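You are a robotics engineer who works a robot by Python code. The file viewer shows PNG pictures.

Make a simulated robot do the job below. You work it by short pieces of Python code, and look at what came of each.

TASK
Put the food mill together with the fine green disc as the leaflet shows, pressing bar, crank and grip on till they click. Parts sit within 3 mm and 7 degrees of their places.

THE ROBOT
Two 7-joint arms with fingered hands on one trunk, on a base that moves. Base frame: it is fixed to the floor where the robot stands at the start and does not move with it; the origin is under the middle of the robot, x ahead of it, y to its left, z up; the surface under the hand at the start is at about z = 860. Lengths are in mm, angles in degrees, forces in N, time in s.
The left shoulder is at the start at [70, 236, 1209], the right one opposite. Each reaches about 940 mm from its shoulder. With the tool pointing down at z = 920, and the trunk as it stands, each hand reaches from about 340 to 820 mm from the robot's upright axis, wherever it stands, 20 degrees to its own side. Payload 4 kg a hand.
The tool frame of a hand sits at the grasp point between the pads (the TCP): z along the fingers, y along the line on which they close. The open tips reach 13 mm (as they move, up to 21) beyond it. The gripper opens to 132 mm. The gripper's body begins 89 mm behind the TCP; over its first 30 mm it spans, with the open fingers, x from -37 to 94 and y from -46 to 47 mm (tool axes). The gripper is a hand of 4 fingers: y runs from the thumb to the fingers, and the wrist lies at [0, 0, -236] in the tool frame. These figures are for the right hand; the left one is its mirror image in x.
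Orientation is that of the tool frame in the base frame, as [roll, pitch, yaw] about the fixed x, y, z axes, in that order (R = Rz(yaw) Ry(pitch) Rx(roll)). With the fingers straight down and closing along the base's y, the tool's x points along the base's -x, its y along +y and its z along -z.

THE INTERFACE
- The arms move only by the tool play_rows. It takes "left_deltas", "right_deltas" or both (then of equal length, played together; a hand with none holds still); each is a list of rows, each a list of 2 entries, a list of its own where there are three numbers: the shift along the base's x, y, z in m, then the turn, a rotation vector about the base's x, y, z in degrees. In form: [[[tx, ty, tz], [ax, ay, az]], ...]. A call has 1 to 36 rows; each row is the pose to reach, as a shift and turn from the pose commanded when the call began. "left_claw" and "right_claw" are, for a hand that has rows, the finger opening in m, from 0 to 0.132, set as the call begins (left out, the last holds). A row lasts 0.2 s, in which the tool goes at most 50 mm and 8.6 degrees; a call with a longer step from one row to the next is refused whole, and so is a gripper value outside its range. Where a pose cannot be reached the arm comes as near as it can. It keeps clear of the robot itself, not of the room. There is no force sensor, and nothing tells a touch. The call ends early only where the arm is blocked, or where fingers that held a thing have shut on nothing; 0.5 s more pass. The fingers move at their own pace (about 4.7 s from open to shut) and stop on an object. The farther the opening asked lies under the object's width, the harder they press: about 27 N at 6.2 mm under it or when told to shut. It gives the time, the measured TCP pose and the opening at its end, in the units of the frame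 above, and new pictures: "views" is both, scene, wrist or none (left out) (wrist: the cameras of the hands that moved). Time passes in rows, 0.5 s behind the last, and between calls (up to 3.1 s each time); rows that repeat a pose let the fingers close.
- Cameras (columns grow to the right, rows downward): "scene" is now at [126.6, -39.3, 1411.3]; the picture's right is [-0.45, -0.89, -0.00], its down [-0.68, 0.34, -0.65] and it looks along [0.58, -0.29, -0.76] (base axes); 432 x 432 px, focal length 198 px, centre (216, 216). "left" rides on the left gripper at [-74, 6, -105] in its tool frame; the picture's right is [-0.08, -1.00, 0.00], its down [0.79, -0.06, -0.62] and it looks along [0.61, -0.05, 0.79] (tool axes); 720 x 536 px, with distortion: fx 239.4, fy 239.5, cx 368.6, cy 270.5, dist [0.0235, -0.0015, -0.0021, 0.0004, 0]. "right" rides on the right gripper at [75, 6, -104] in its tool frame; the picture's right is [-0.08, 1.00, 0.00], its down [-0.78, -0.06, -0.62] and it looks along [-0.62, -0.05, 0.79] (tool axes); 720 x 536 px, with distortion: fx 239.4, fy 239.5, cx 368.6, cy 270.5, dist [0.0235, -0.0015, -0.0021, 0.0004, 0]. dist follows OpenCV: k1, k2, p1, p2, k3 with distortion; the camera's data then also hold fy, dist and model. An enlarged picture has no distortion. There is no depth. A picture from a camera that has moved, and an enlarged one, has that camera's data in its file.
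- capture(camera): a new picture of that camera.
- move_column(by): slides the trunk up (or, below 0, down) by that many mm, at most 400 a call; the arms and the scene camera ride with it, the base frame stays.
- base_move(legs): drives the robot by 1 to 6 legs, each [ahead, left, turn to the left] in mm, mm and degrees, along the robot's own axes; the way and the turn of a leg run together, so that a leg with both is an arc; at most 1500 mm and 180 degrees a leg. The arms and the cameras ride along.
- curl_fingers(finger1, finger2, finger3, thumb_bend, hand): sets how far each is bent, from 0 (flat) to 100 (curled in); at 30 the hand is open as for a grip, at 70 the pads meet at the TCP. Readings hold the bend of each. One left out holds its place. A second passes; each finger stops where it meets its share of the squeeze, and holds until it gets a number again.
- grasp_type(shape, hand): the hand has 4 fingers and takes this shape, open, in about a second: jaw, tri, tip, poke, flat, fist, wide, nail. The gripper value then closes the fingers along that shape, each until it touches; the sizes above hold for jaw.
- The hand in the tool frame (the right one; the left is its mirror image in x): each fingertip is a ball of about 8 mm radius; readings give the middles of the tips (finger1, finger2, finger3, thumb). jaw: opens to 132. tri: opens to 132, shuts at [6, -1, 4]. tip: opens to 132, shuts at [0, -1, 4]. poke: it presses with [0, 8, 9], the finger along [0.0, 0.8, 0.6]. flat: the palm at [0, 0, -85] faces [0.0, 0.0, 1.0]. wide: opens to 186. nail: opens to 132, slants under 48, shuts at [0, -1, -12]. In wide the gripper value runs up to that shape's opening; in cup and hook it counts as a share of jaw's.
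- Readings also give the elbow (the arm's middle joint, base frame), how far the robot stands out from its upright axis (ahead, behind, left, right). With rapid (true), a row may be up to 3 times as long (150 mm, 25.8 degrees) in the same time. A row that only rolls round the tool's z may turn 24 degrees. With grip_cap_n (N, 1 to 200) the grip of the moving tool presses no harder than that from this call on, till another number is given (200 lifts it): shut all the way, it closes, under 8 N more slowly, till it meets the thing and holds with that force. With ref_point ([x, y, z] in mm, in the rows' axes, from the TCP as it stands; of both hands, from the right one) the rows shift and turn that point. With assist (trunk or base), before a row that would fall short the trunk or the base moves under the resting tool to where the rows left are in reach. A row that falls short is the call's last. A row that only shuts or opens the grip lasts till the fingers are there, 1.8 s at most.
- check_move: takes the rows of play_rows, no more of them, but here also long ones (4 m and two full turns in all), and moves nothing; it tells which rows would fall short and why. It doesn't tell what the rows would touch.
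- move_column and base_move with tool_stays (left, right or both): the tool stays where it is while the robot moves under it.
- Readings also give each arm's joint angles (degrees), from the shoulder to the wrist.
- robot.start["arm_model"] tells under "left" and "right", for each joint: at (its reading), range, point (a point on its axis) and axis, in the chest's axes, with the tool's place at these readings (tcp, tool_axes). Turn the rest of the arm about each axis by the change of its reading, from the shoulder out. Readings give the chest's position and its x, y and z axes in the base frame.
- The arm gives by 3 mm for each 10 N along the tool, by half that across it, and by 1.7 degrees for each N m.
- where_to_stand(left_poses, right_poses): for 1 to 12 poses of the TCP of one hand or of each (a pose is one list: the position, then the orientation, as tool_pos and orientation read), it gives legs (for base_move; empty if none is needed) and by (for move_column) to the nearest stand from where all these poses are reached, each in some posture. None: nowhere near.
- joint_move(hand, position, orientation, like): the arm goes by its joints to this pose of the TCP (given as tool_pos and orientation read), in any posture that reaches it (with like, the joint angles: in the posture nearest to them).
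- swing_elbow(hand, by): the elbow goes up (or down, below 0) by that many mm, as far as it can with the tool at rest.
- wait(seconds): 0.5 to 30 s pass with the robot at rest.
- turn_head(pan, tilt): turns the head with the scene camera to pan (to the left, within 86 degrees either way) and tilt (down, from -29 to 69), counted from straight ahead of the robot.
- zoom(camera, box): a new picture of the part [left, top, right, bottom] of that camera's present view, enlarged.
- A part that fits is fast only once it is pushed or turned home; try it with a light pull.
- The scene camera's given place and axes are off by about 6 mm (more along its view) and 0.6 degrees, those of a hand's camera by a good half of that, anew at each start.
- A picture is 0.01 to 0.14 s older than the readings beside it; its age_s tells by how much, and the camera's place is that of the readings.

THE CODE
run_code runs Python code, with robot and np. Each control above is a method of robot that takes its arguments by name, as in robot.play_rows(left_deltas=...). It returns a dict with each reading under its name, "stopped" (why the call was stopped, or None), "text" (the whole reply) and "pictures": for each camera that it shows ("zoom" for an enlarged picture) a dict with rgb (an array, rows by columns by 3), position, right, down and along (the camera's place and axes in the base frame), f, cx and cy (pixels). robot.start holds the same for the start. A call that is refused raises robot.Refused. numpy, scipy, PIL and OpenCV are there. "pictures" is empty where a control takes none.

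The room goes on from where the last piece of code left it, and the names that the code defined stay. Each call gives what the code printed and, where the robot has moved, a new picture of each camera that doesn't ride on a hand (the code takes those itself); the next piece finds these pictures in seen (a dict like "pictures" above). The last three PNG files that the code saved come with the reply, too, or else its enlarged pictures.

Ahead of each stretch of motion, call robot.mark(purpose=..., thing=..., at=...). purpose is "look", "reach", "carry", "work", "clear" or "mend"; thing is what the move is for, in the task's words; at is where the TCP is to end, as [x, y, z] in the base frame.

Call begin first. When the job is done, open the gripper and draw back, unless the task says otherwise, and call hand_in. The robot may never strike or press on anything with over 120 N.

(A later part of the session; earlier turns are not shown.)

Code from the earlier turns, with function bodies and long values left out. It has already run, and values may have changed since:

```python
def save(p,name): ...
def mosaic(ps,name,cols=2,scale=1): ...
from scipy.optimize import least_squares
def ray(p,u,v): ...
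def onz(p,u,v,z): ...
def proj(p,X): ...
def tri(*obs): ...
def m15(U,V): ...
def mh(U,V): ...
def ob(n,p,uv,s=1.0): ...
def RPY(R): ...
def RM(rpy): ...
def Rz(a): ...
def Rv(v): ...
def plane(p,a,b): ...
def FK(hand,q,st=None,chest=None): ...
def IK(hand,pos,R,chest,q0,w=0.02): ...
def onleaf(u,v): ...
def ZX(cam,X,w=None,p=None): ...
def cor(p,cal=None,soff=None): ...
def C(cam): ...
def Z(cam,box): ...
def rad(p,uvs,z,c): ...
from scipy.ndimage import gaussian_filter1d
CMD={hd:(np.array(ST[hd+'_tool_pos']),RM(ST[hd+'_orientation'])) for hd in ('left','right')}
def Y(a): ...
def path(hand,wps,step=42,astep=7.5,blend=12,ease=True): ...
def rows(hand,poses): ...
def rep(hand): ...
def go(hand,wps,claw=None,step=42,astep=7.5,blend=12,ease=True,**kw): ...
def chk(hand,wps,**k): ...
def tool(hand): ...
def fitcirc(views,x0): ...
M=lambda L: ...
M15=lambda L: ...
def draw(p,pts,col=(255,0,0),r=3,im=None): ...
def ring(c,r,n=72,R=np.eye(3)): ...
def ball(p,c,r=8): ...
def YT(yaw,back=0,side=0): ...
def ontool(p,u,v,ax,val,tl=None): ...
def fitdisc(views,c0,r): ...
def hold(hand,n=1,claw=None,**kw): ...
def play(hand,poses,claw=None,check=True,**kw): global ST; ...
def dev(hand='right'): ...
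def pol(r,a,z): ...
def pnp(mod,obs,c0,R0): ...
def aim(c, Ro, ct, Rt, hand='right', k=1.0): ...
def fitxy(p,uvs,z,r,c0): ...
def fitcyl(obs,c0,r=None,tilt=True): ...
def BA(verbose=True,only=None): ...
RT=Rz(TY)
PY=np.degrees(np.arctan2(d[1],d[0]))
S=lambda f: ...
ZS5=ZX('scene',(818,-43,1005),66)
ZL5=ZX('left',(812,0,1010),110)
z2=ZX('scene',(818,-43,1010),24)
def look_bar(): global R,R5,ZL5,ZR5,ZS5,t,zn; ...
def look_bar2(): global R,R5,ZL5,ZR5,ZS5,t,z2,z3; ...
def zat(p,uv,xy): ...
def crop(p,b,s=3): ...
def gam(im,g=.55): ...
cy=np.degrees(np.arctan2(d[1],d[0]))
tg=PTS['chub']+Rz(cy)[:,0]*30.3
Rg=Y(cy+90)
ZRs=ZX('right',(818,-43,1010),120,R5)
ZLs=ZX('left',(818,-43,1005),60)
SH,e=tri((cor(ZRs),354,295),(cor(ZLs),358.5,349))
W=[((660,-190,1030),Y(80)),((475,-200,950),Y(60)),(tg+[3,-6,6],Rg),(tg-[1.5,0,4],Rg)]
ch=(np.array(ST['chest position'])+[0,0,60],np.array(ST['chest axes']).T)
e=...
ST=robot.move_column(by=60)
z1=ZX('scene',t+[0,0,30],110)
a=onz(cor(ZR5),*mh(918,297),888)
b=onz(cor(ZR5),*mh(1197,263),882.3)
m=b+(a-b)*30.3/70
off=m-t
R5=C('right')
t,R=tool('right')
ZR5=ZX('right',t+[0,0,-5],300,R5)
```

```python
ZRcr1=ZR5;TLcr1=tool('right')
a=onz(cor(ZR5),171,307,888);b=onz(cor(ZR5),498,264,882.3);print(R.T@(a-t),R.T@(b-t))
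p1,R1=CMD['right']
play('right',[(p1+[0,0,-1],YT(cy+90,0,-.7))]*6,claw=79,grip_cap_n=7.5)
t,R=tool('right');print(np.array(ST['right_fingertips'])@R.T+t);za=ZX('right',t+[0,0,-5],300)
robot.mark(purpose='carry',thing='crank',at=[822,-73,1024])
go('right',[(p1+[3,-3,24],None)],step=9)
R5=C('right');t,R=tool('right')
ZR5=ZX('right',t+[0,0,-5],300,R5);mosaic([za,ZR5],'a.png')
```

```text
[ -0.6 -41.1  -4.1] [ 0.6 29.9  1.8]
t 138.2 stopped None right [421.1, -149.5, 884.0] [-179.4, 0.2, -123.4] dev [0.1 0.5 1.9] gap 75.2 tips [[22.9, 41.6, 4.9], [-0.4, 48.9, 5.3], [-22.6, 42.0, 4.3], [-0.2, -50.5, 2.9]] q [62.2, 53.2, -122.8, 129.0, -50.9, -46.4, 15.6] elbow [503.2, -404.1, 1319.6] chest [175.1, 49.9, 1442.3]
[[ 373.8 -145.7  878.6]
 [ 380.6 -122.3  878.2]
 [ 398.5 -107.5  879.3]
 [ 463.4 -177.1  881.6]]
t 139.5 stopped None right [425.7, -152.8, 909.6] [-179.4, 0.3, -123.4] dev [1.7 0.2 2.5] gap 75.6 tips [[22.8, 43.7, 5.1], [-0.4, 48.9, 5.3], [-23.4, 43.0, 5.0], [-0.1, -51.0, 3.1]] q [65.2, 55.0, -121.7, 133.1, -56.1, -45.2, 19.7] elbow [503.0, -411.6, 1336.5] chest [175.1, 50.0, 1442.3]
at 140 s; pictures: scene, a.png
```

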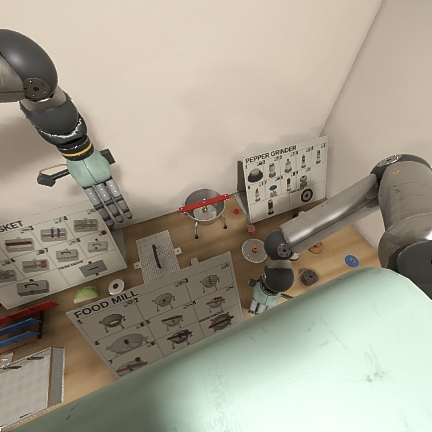

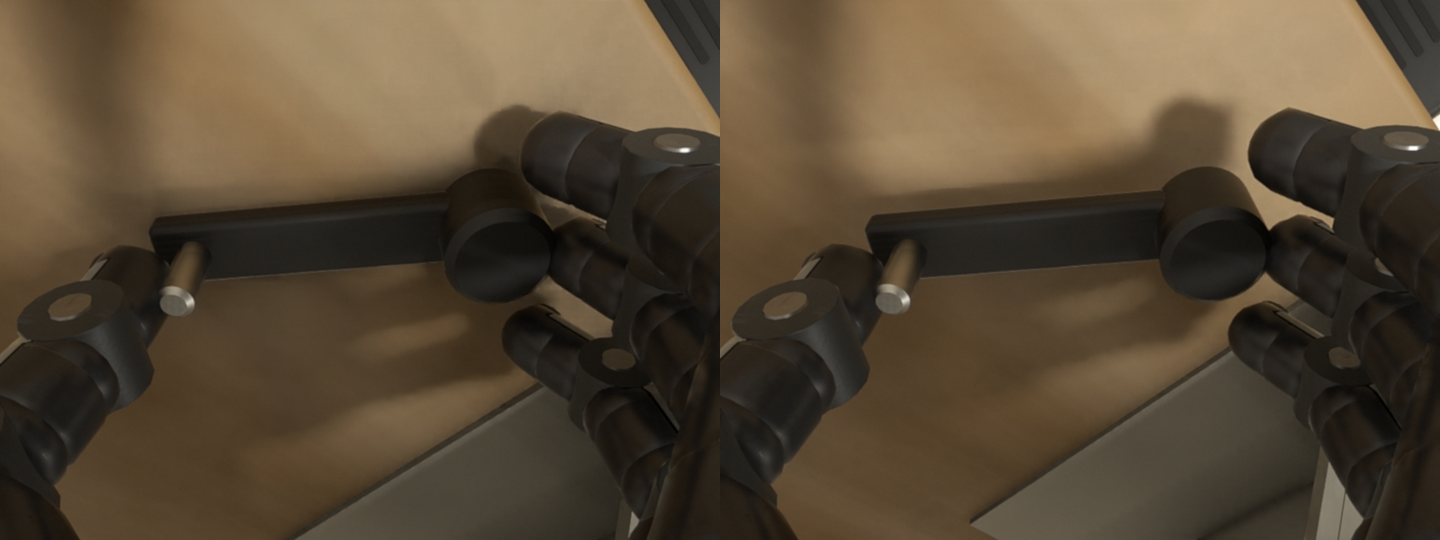

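```python
Rg=YT(PY-90,0,-.7);hb=np.array([.8,29.7,21.3])
tg=np.array([818.2,-43.3,1023])-Rg@hb-[1,0,.5];print(tg)
go('right',[((480,-200,948),YT(50,0,-.7)),((660,-190,1035),YT(25,0,-.7)),(tg+[-14,-10,14],Rg),(tg,Rg)],step=32,blend=12)
def look_cr():
    global R5,ZR5,ZS5,ZL5,z2,t,R
    R5=C('right');t,R=tool('right')
    ZR5=ZX('right',t+[0,0,-12],300,R5);ZS5=ZX('scene',(820,-60,1020),30);ZL5=ZX('left',(818,-43,1020),60);z2=ZX('right',(818,-43,1020),120,R5)
    mosaic([gam(ZR5['rgb'],.7),gam(ZL5['rgb'],.7),gam(ZS5['rgb'],.7),gam(z2['rgb'],.7)],'a.png')
look_cr()
```

```text
[ 821.9  -72.4 1044.2]
t 143.5 stopped None right [823.6, -71.5, 1044.3] [-179.1, -0.1, -172.6] dev [1.7 0.9 0.1] gap 75.7 tips [[23.6, 43.6, 5.4], [0.1, 48.2, 5.0], [-23.4, 43.0, 5.0], [-0.1, -51.0, 3.1]] q [91.5, 25.0, -111.0, 68.8, -71.9, 7.8, 45.5] elbow [612.6, -249.4, 1445.2] chest [176.7, 50.7, 1448.8]
at 144 s; pictures: scene, a.png
```

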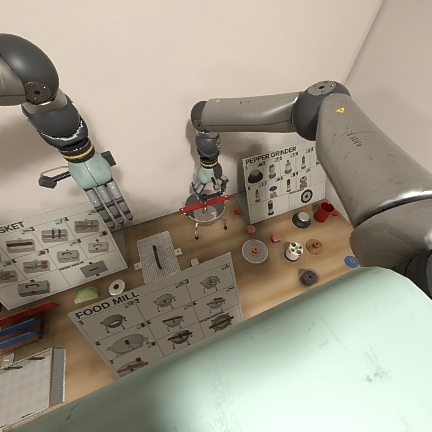

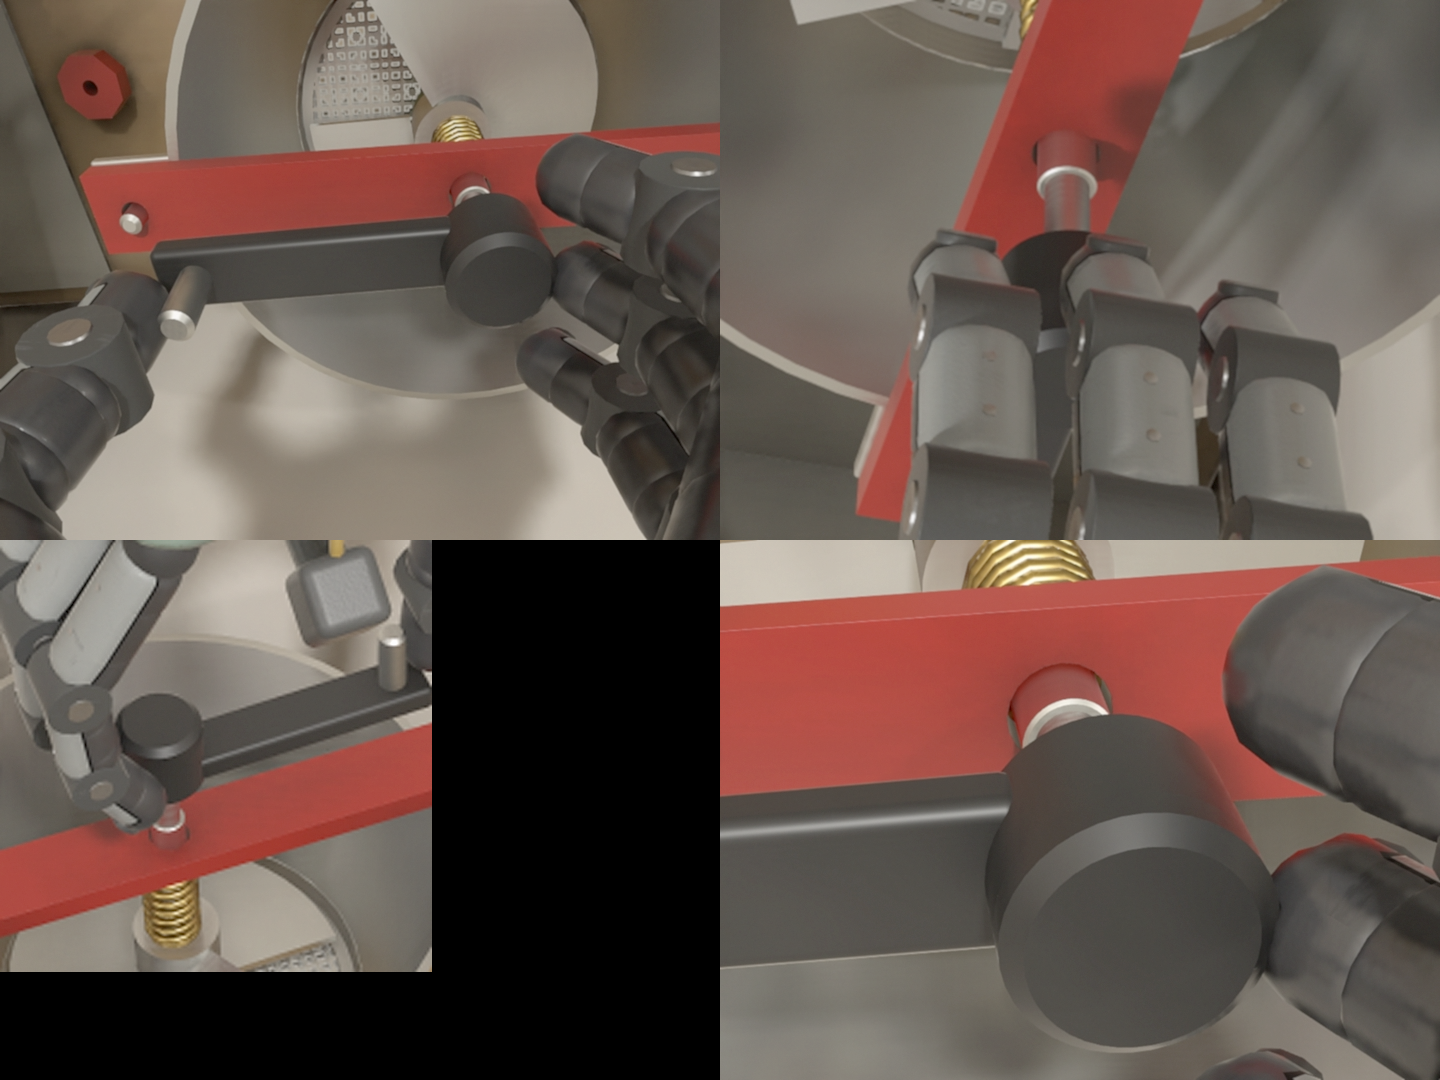

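```python
def fitpose(pts,circs,c0,R0,wr=0.02):
    def f(x):
        R=Rv(x[3:])@R0;c=x[:3];res=[]
        for m,p,uv,w in pts:
            o,d=ray(cor(p),*uv);v=R@np.array(m,float)+c-o;res+=list((v-d*(v@d))*w)
        for m,r,p,uvs,w in circs:
            q=cor(p);P=ring(R@np.array(m,float)+c,r,720,R)
            for uv in uvs:
                o,d=ray(q,*uv);cc=R@np.array(m,float)+c;n=R[:,2];X=o+d*((cc-o)@n)/(d@n);e=X-cc;ee=np.linalg.norm(e);tng=np.cross(n,e/ee);nn=np.cross(d,tng);nn/=np.linalg.norm(nn)
                res.append((ee-r)*abs(nn@e/ee)*w)
        return np.r_[res,x[3:]*wr]
    s=least_squares(f,np.r_[c0,0,0,0]);return s.x[:3],Rv(s.x[3:])@R0,np.abs(s.fun).max()
print('r top',rad(ZRcr1,[(451,268),(545,259),(503,227),(493,303)],882.3,onz(cor(ZRcr1),498,264,882.3)),'bottom',rad(ZRcr1,[(486,174),(460,181),(512,182)],862.5,onz(cor(ZRcr1),498,264,882.3)))
cW=[((0,0,19.8),10,z2,M([(1025,950),(1160,847),(1262,925),(1135,1047)]),1),((0,0,0),12,z2,M([(1125,715),(1050,735),(1190,738)]),1)]
pW=[((70.5,0,25.6),ZR5,(176,328),1)]
cO=[((0,0,0),12,ZL5,M([(1005,262),(1030,238),(1065,231)]),.7),((0,0,0),12,ZS5,[(175,263),(200,245)],.4)]
pO=[((0,0,19.8),ZS5,(160,181),.5),((70.5,0,25.6),ZS5,(391,93),.5)]
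for pp,cc in ((pW,cW),(pW+pO,cW+cO)):
    c,Rc,e=fitpose(pp,cc,[819,-43,1023],Rz(-82.5));print(c,RPY(Rc),e,R.T@(c-t))
print('by hand',t+R@hb)
print('shaft wrist',fitxy(z2,M([(1023,745),(1070,698),(1108,713),(1040,711)]),1002.3,5,[818,-43]),'left',fitxy(ZL5,M([(1036,182),(1098,182),(1067,165)]),1002.3,5,[818,-43]),'scene',onz(cor(ZS5),168.5,281,1002.3),tri((cor(ZL5),*mh(1067,182)),(cor(ZS5),168.5,281)))
print('pinR',onz(cor(ZR5),131,224,999.6))
```

```text
r top [10.1 10.   8.9 10.3] bottom [12.1 12.3 11.6]
[ 818.3  -41.2 1025.3] [ -2.    0.6 -81.1] 0.3296028701660076 [ 1.3 31.1 18.5]
[ 818.2  -41.4 1024.4] [ -2.9  -0.1 -81.5] 0.9549748931355566 [ 1.4 30.8 19.5]
by hand [ 819.   -42.5 1022.5]
shaft wrist (array([819. , -41.7]), np.float64(0.014211787723954927)) left (array([816.9, -44. ]), np.float64(0.3121324802386747)) scene [ 816.7  -43.1 1002.3] (array([ 816.5,  -43. , 1002.6]), array([0., 0.]))
pinR [ 831.6 -137.3  999.6]
at 144 s; pictures: none, as the robot has not moved
```

```python
print('cam in tool',R.T@(z2['position']-t),TLcr1[1].T@(ZRcr1['position']-TLcr1[0]))
im=np.array(ZL5['rgb']).astype(float)
pts=[]
for u in range(290,372,6):
    col=im[215:285,u,0];g=np.gradient(gaussian_filter1d(col,1));v=215+np.argmin(g);pts.append((u,v))
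print(pts)
sx=fitxy(ZL5,M([(1036,182),(1098,182),(1067,165)]),1002.3,5,[818,-43])[0]
def fit3(p,uvs,r,y):
    s=least_squares(lambda x:np.linalg.norm(np.array([onz(cor(p),u,v,x[1])[:2] for u,v in uvs])-[x[0],y],axis=1)-r,[817,1023],loss='soft_l1',f_scale=.3);return s.x,s.fun.round(1)
print(sx,fit3(ZL5,pts[:-1],12,sx[1]+.5))
a=gam(draw(ZL5,np.vstack([ring(np.r_[sx,1023.5],12,48),ring(np.r_[sx,1002.3],5,24)]),(0,255,0),0),.7)[120:380,220:480]
mosaic([a],'a.png',1,3)
```

```text
cam in tool [  74.1    6.9 -104.7] [  74.5    5.2 -103.9]
[(290, np.int64(249)), (296, np.int64(245)), (302, np.int64(241)), (308, np.int64(238)), (314, np.int64(236)), (320, np.int64(234)), (326, np.int64(232)), (332, np.int64(231)), (338, np.int64(230)), (344, np.int64(230)), (350, np.int64(229)), (356, np.int64(230)), (362, np.int64(230)), (368, np.int64(231))]
[816.9 -44. ] (array([ 817.1, 1023. ]), array([ 0.1, -0. ,  0. ,  0. , -0.1, -0.1,  0. , -0. ,  0. , -0.1,  0.1, -0.1,  0.1]))
at 144 s; pictures: a.png
```

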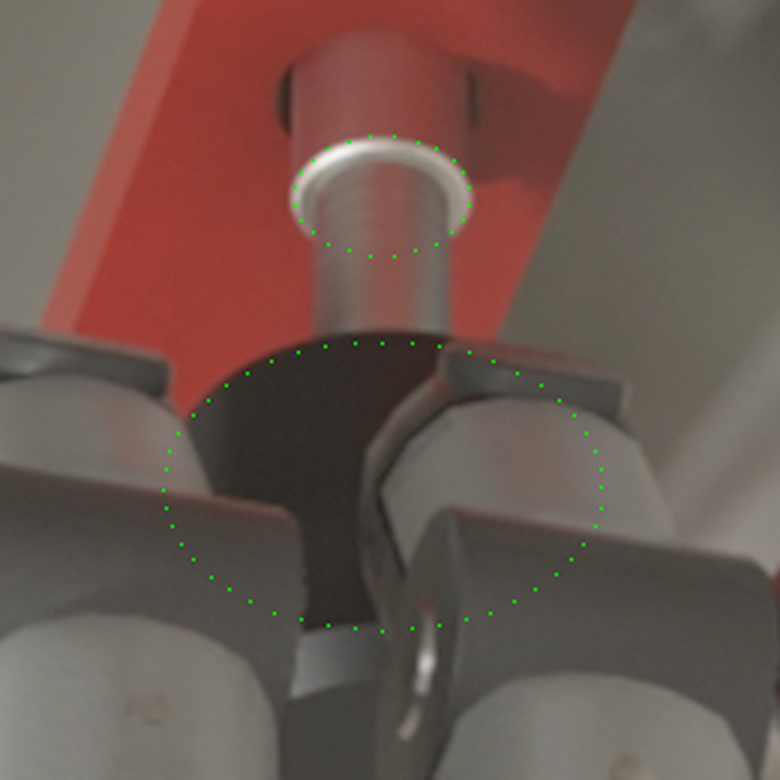

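```python
c0=t+R@[1.3,30.3,21]
p_,R_=aim(c0,RM([-2,.2,-81.5]),c0+[-.1,-.4,-4],Rz(-82.3))
go('right',[(p_,R_),(p_+[0,0,-10],None)],step=3.5,astep=2,blend=1)
look_cr()
```

```text
t 145.2 stopped None right [822.4, -73.5, 1031.2] [-179.2, 2.0, -173.2] dev [ 1.8 -0.6  0.9] gap 75.7 tips [[23.6, 43.6, 5.4], [0.1, 48.2, 5.0], [-23.4, 43.0, 5.0], [-0.1, -51.0, 3.1]] q [90.2, 26.7, -110.7, 71.7, -69.5, 4.2, 47.6] elbow [612.6, -255.1, 1438.2] chest [176.8, 50.8, 1448.8]
at 145 s; pictures: scene, a.png
```

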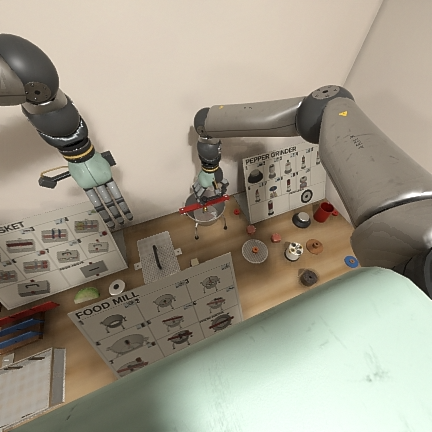

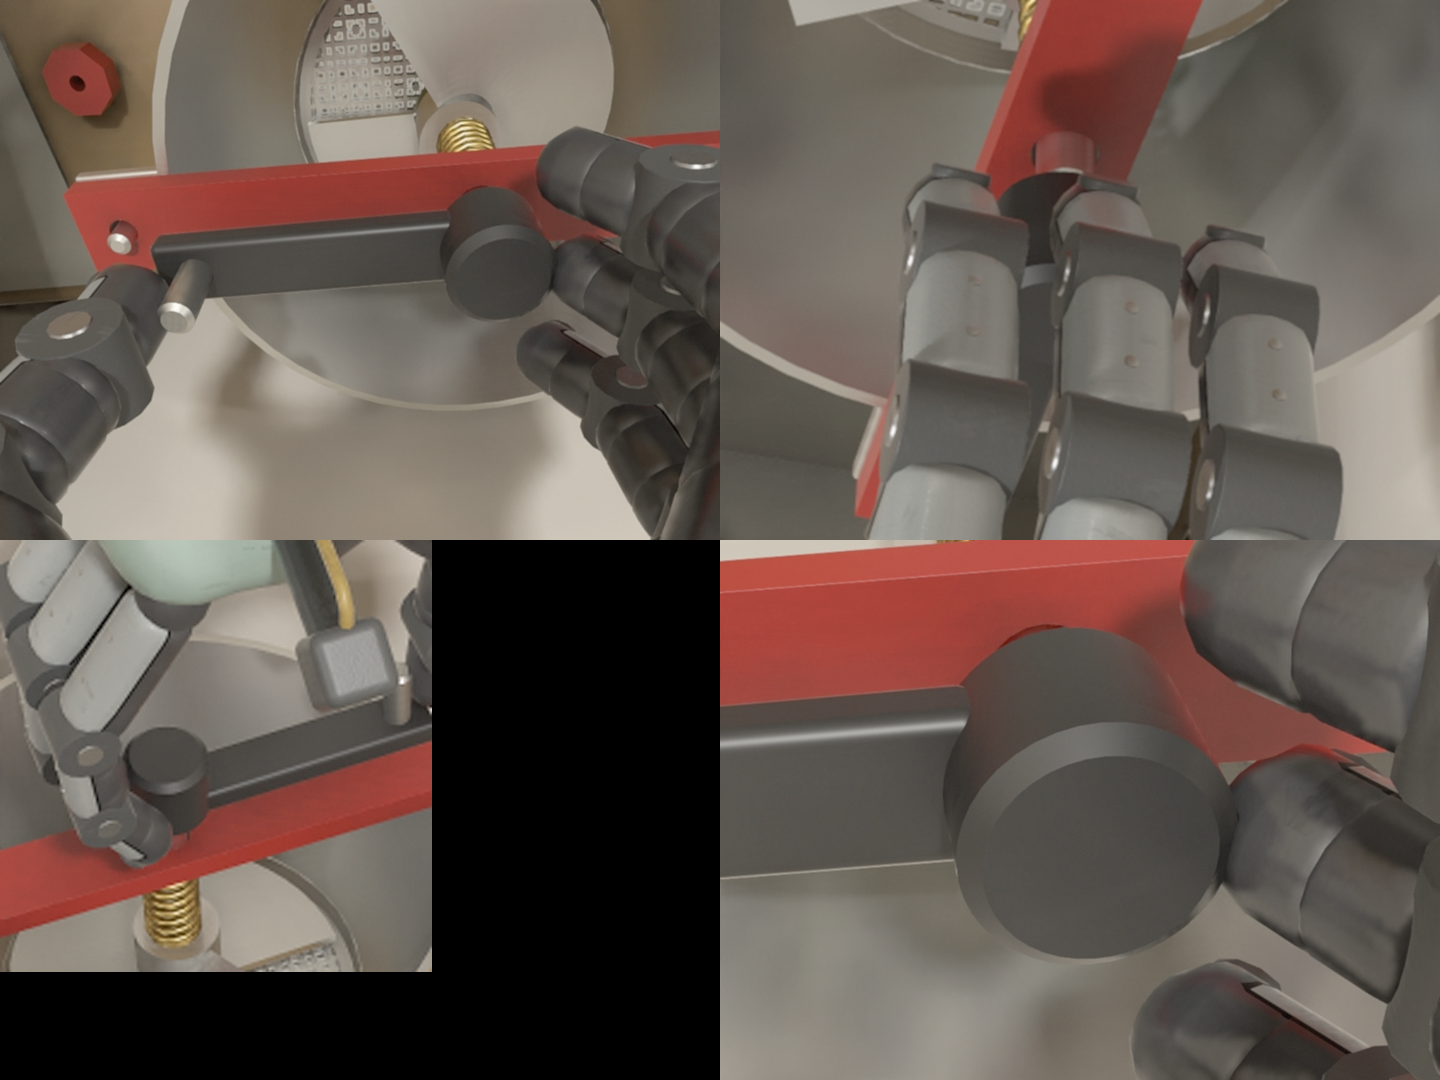

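```python
p1,R1=CMD['right']
robot.mark(purpose='work',thing='crank',at=(p1+[0,0,-9]).tolist())
go('right',[(p1+[.3,.6,-9.3],None)],step=3)
look_cr()
```

```text
t 146.5 stopped None right [821.7, -72.8, 1023.3] [-179.2, 2.0, -173.2] dev [ 0.8 -0.5  2.3] gap 75.6 tips [[23.6, 43.6, 5.4], [0.1, 48.2, 5.0], [-23.4, 43.0, 5.0], [0.3, -53.0, 2.7]] q [89.3, 26.3, -110.9, 70.8, -68.8, 3.9, 47.2] elbow [612.4, -253.1, 1431.3] chest [176.4, 50.7, 1448.8]
at 147 s; pictures: scene, a.png
```

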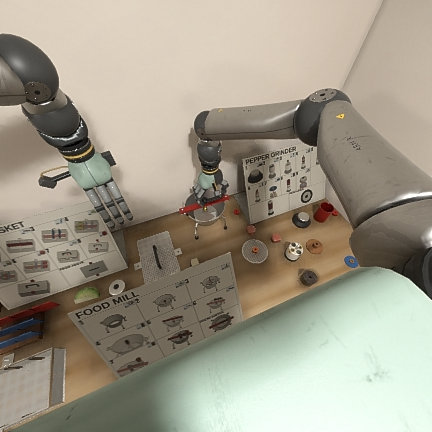

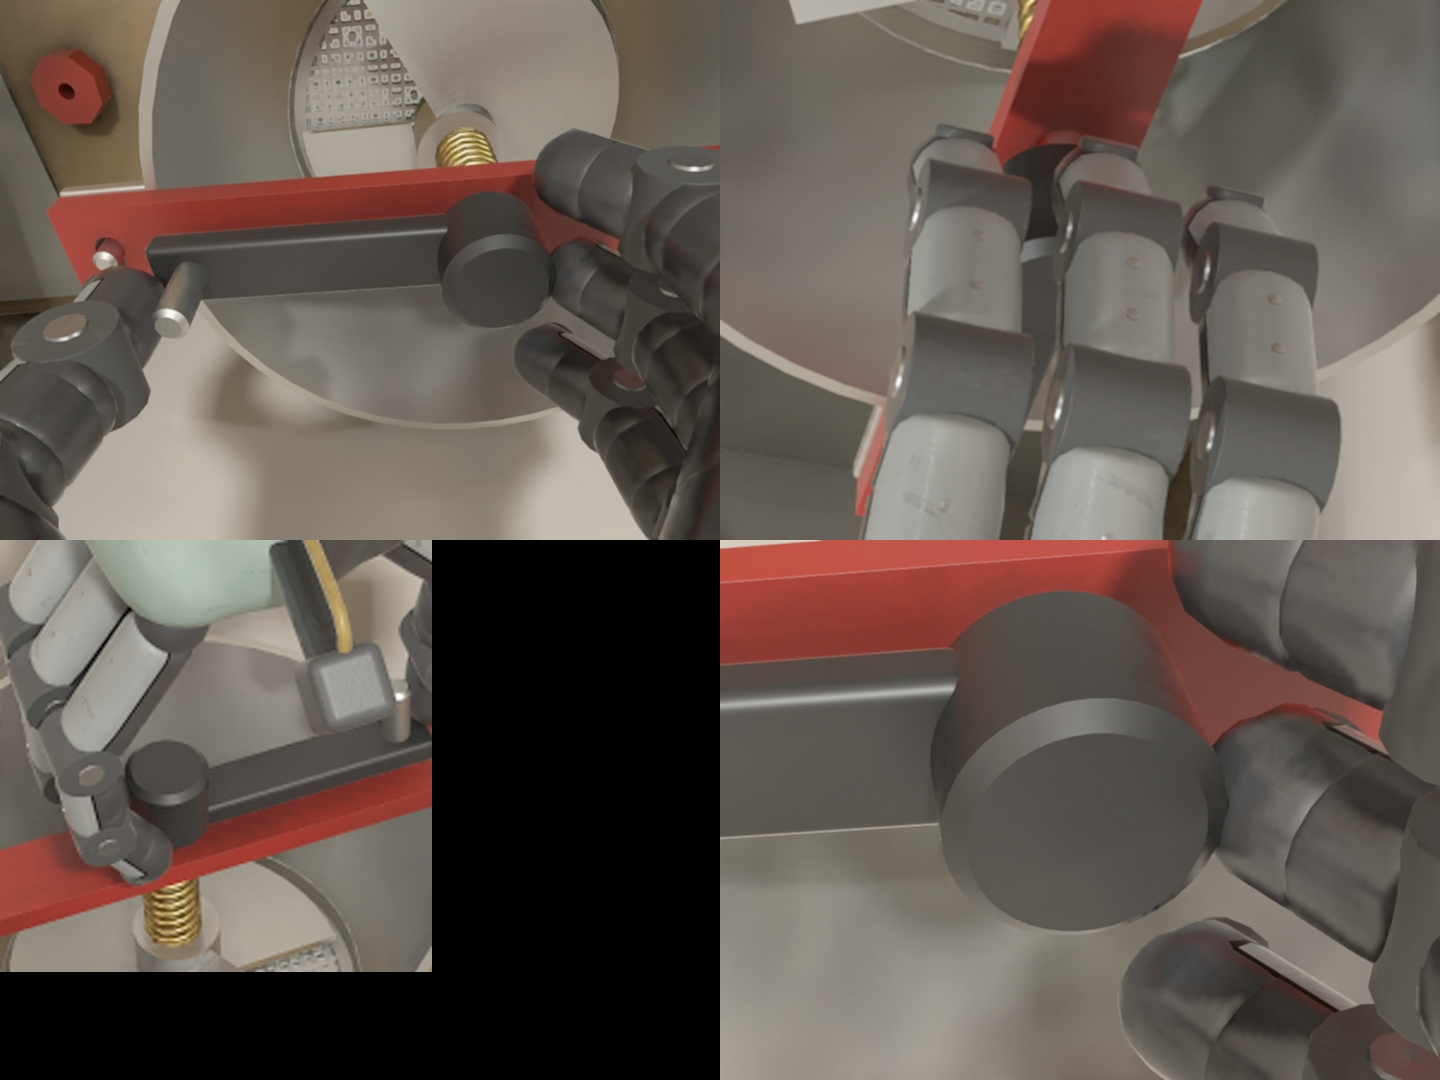

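```python
sxy=onz(cor(ZS5),177,387,949.7)
print('hub top z',zat(ZS5,(167,226),[816.7,-43.1]))
robot.mark(purpose='work',thing='crank',at=[825,-97,1033])
p1,R1=CMD['right'];Rp=YT(PY-90,0,0)
tp=np.array([818,-43.3,0])-Rp@[0,54.5,0]-[1,-.3,0];tp[2]=1042
ps=[(p1+[0,0,1.5],R1),(p1+[0,0,2.5],R1),(p1+[0,0,10],R1),(p1+[.5,-3,18],YT(PY-90,1,0)),((p1+tp)/2*[1,1,0]+[0,-3,1043],Rp),(tp,Rp)]
play('right',ps,claw=94,grip_cap_n=200)
zA=ZX('scene',(820,-60,1015),30);lA=ZX('left',(818,-43,1012),40);rA=ZX('right',(818,-43,1020),160)
mosaic([gam(x['rgb'],.7) for x in (lA,rA,zA)],'a.png')
t,R=tool('right');print(np.array(ST['right_fingertips'])@R.T+t)
```

```text
hub top z 1026.5152864237252
t 148.1 stopped None right [826.0, -97.8, 1042.0] [180.0, -0.1, -172.6] dev [ 1.9 -0.8  0. ] gap 92.4 tips [[22.5, 54.6, 5.4], [0.6, 54.3, 4.4], [-23.0, 55.6, 5.2], [-0.7, -56.5, 2.9]] q [91.2, 28.7, -110.6, 69.7, -71.4, 7.6, 42.8] elbow [609.1, -265.6, 1443.7] chest [176.8, 50.3, 1448.8]
[[ 796.6  -46.6 1036.6]
 [ 818.4  -44.  1037.6]
 [ 841.6  -39.7 1036.8]
 [ 834.  -153.7 1039.1]]
at 148 s; pictures: scene, a.png
```

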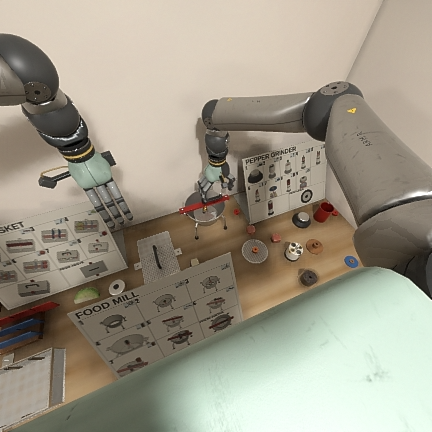

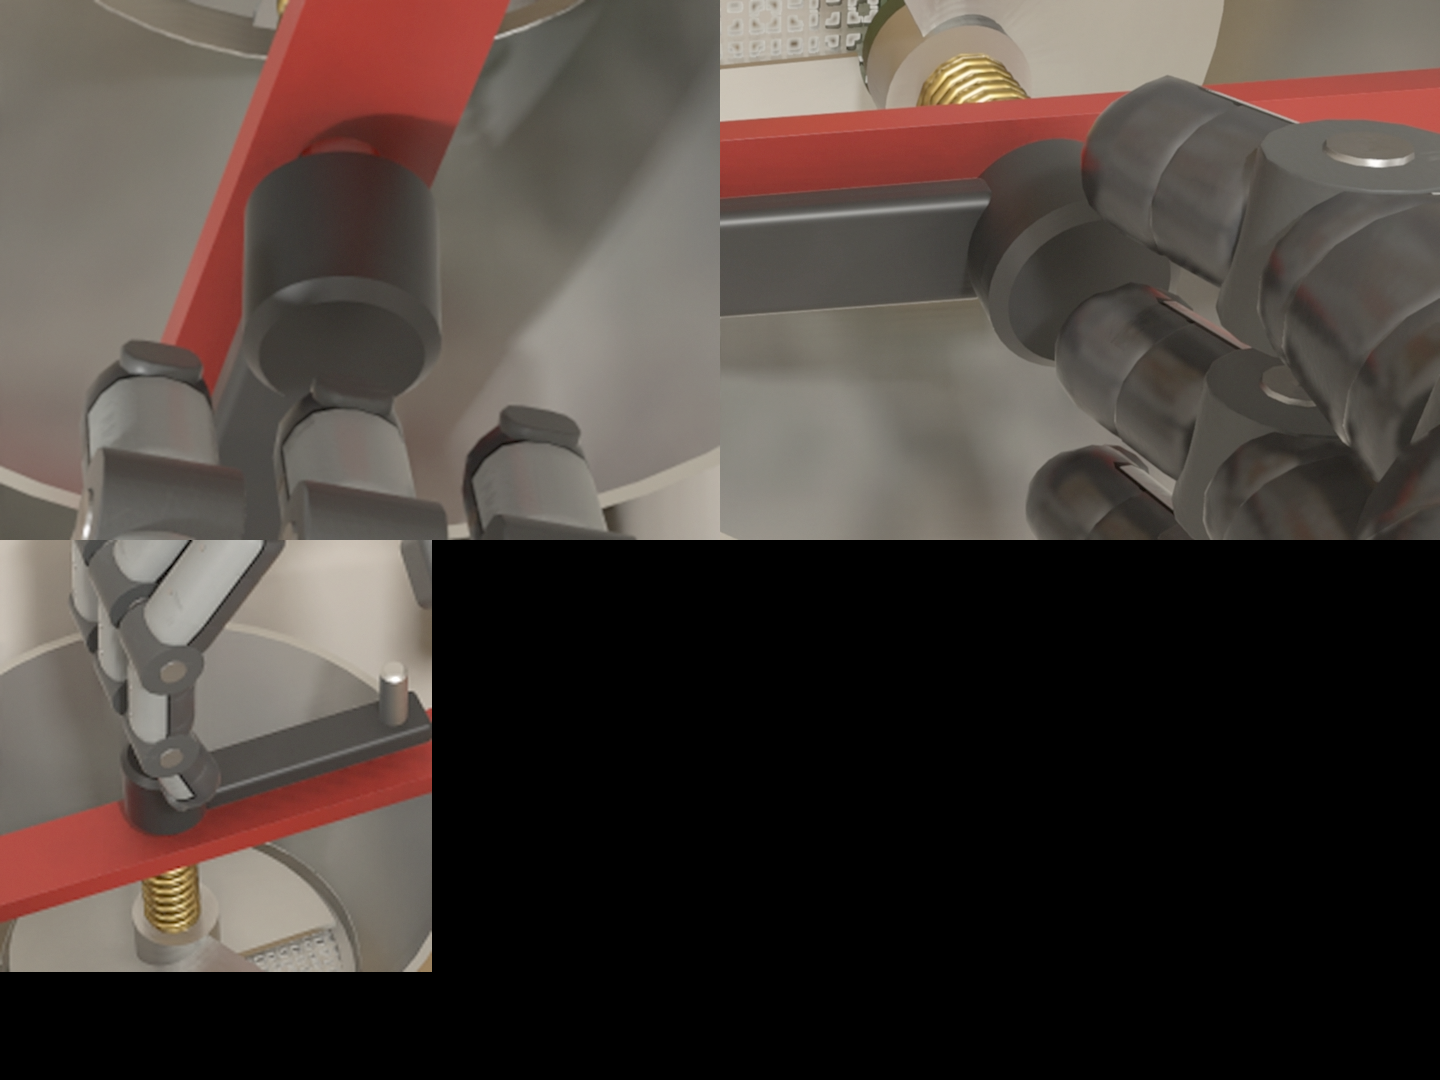

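```python
print('before',zat(lA,(343,353),[817,-44]))
go('right',[((tp[0],tp[1],1029),None)],step=3.5)
zB=ZX('scene',(820,-60,1015),30);lB=ZX('left',(818,-43,1012),40);rB=ZX('right',(818,-43,1020),160)
mosaic([gam(x['rgb'],.7) for x in (lB,rB,zB)],'a.png')
t,R=tool('right');print(np.array(ST['right_fingertips'])@R.T+t)
```

```text
before 1024.7311820988457
t 149.8 stopped None right [825.9, -96.2, 1034.7] [178.9, 0.1, -172.6] dev [1.8 0.8 5.7] gap 92.9 tips [[22.5, 54.6, 5.4], [0.6, 54.3, 4.4], [-23.0, 55.6, 5.2], [-0.7, -56.5, 2.9]] q [90.1, 28.8, -110.3, 68.7, -70.1, 7.9, 41.9] elbow [603.8, -268.9, 1438.3] chest [174.0, 50.4, 1447.3]
[[ 796.6  -44.9 1030.3]
 [ 818.3  -42.4 1031.3]
 [ 841.5  -38.  1030.6]
 [ 833.9 -152.1 1030.7]]
at 150 s; pictures: scene, a.png
```

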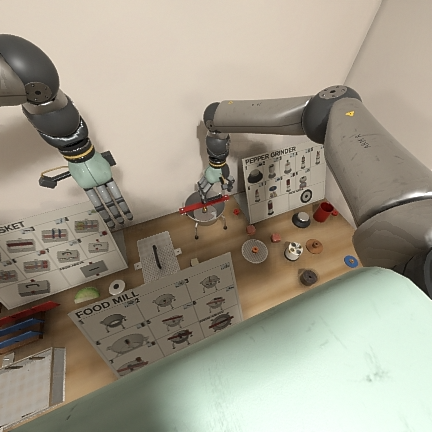

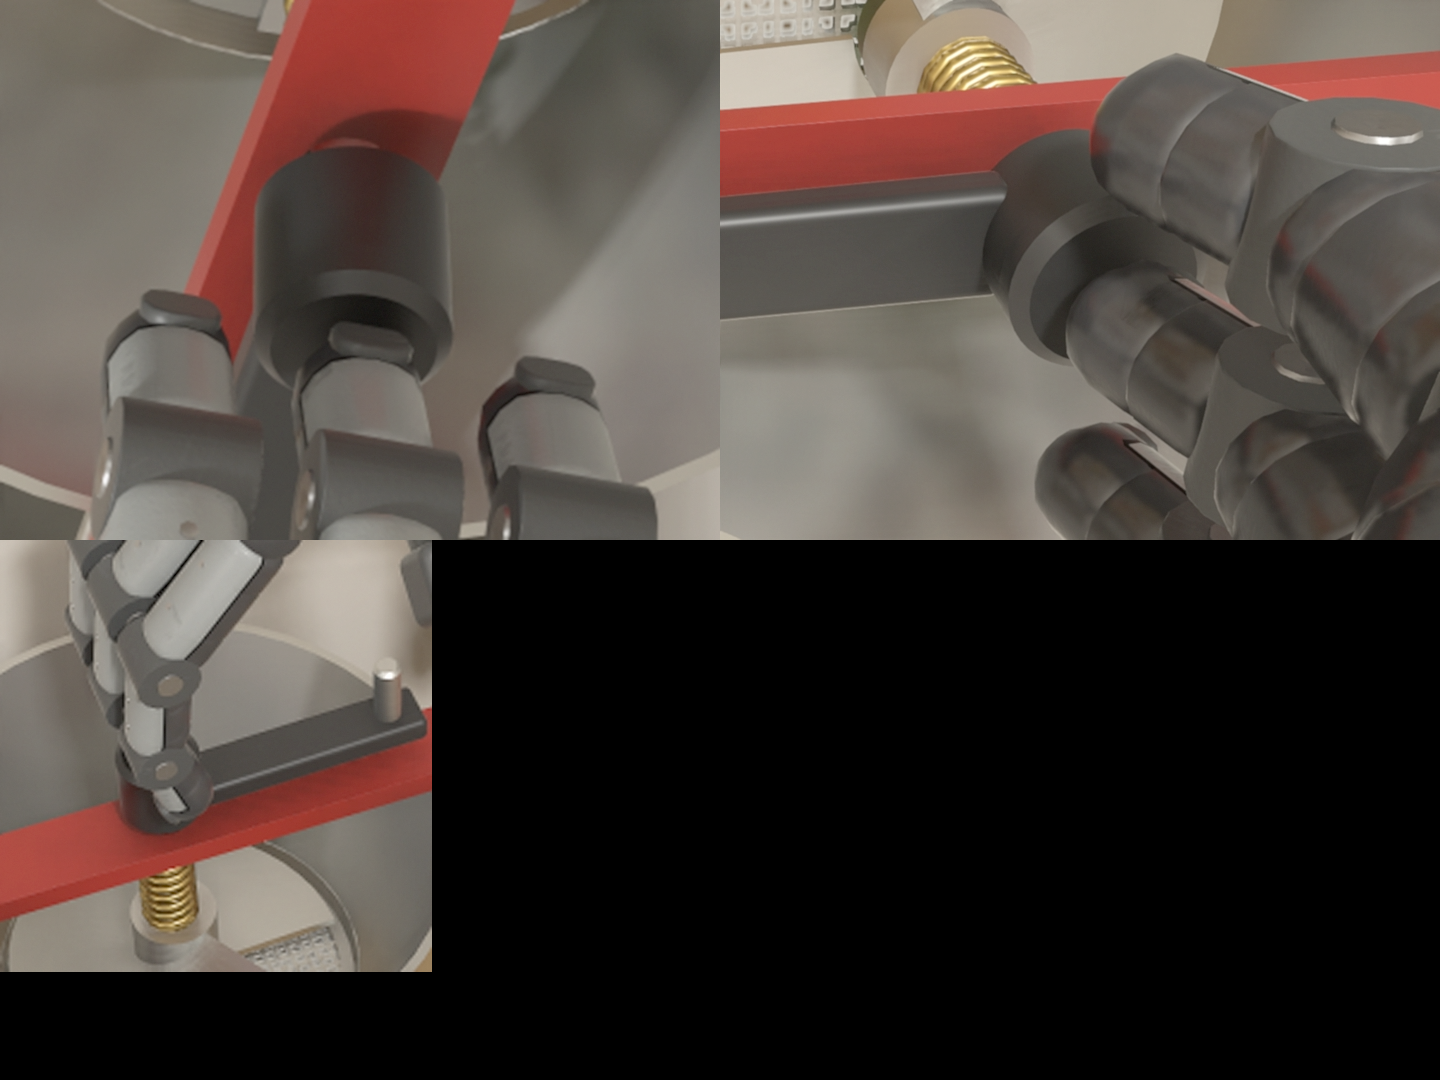

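```python
def arcfit(p,u0,u1,v0,v1,y,r=12):
    im=np.array(p['rgb']).astype(float);pts=[]
    for u in range(u0,u1,5):
        g=np.gradient(gaussian_filter1d(im[v0:v1,u,0],1));pts.append((u,v0+np.argmin(g)))
    s=least_squares(lambda x:np.linalg.norm(np.array([onz(cor(p),u,v,x[1])[:2] for u,v in pts])-[x[0],y],axis=1)-r,[817,1004],loss='soft_l1',f_scale=.3);return s.x
print(arcfit(lA,260,425,135,215,-44),arcfit(lB,268,435,130,215,-43.3))
go('right',[((tp[0],tp[1]-1,1025.5),None)],step=2)
lC=ZX('left',(818,-43,1012),40);print(arcfit(lC,268,430,120,215,-43.5))
t,R=tool('right');print((np.array(ST['right_fingertips'])@R.T+t)[1])
gp=np.array([817.8,-43.3,0])-Rp@[0,30.3,0]-[1.3,-.3,0];gp[2]=1022.5
robot.mark(purpose='work',thing='crank',at=[gp[0],gp[1],1027])
go('right',[((tp[0],tp[1],1041),None),((gp[0],gp[1],1041),None),(gp,None)],step=9,blend=2)
zD=ZX('scene',(820,-60,1005),30);lD=ZX('left',(818,-43,1012),40);rD=ZX('right',(820,-70,1015),300)
mosaic([gam(x['rgb'],.7) for x in (lC,lD,rD,zD)],'a.png')
```

```text
[ 816.8 1003. ] [ 817.7 1001.5]
t 150.8 stopped None right [826.4, -96.3, 1034.3] [178.2, 0.2, -172.5] dev [2.3 1.7 8.8] gap 93.4 tips [[22.5, 54.6, 5.4], [0.6, 54.3, 4.4], [-23.0, 55.6, 5.2], [-0.7, -56.5, 2.9]] q [89.9, 29.0, -110.2, 68.3, -69.7, 8.4, 41.3] elbow [609.4, -269.8, 1436.0] chest [173.6, 49.6, 1446.2]
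[ 818.  1001.3]
[ 818.7  -42.4 1031.6]
t 152.9 stopped None right [822.3, -73.4, 1022.5] [-180.0, -0.1, -172.6] dev [ 1.8 -0.4  0. ] gap 93.7 tips [[22.5, 54.6, 5.4], [0.8, 54.4, 6.4], [-23.0, 55.6, 5.2], [-0.7, -56.5, 2.9]] q [88.6, 25.6, -109.8, 67.7, -70.4, 6.3, 44.1] elbow [611.4, -248.2, 1426.7] chest [175.9, 51.1, 1448.0]
at 153 s; pictures: scene, a.png
```

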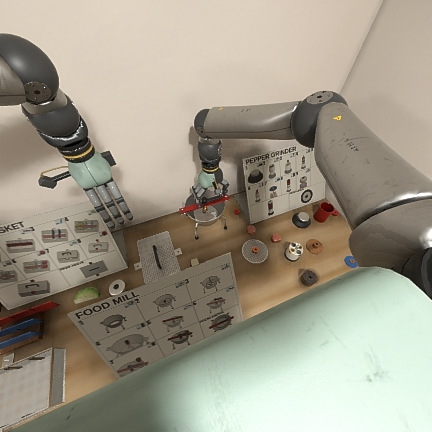

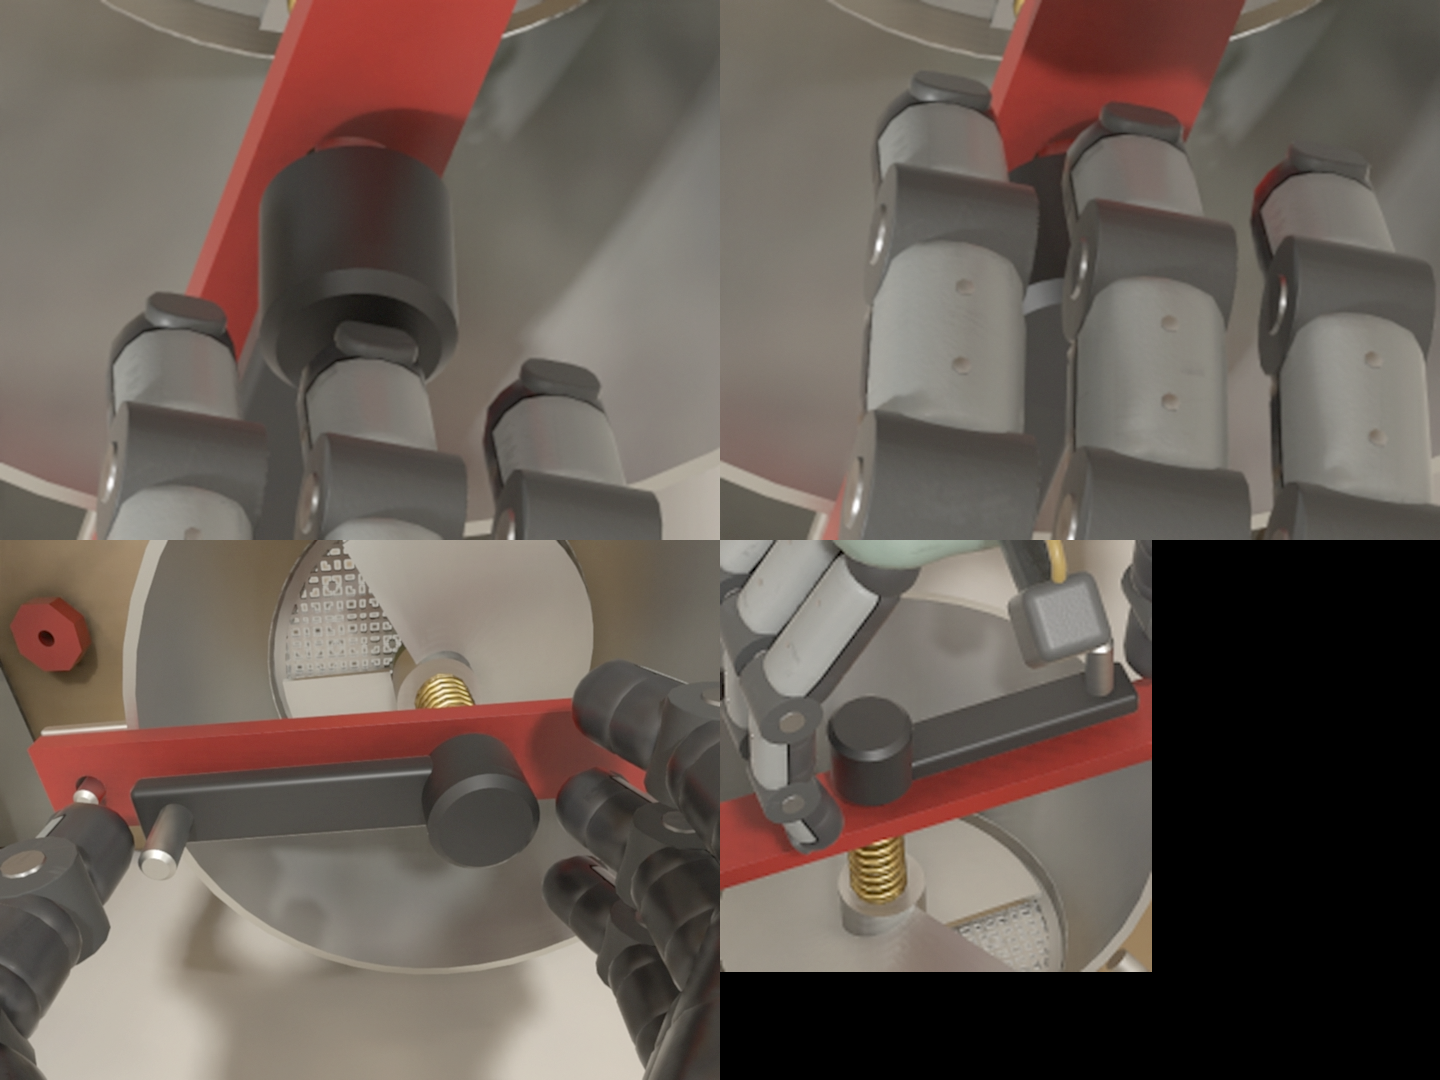

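```python
hold('right',1,claw=79,grip_cap_n=5)
zE=ZX('scene',(820,-60,1005),30);lE=ZX('left',(818,-43,975),60)
go('right',[(gp+[0,0,4],None)],step=2)
zF=ZX('scene',(820,-60,1005),30);lF=ZX('left',(818,-43,975),60)
mosaic([gam(x['rgb'],.7) for x in (lE,lF)],'a.png');mosaic([gam(x['rgb'],.7) for x in (zE,zF)],'b.png',2,1.7)
```

```text
t 154.2 stopped None right [822.2, -73.8, 1022.6] [-180.0, 0.0, -172.6] dev [ 1.7 -0.8  0.1] gap 78.4 tips [[22.8, 44.4, 5.9], [0.1, 50.2, 5.2], [-23.6, 44.5, 4.9], [0.3, -50.1, 4.4]] q [88.6, 25.6, -109.8, 67.8, -70.5, 6.2, 44.1] elbow [611.4, -248.2, 1426.7] chest [175.8, 50.9, 1448.0]
t 155.6 stopped None right [821.7, -73.4, 1026.2] [-180.0, 0.0, -172.5] dev [ 1.2 -0.4 -0.3] gap 77.2 tips [[22.8, 44.4, 5.9], [0.1, 50.2, 5.2], [-23.6, 44.5, 4.9], [0.6, -50.9, 2.6]] q [88.9, 25.7, -109.6, 68.0, -70.8, 6.3, 44.2] elbow [612.8, -249.5, 1428.3] chest [176.0, 51.2, 1448.0]
at 156 s; pictures: scene, a.png, b.png
```

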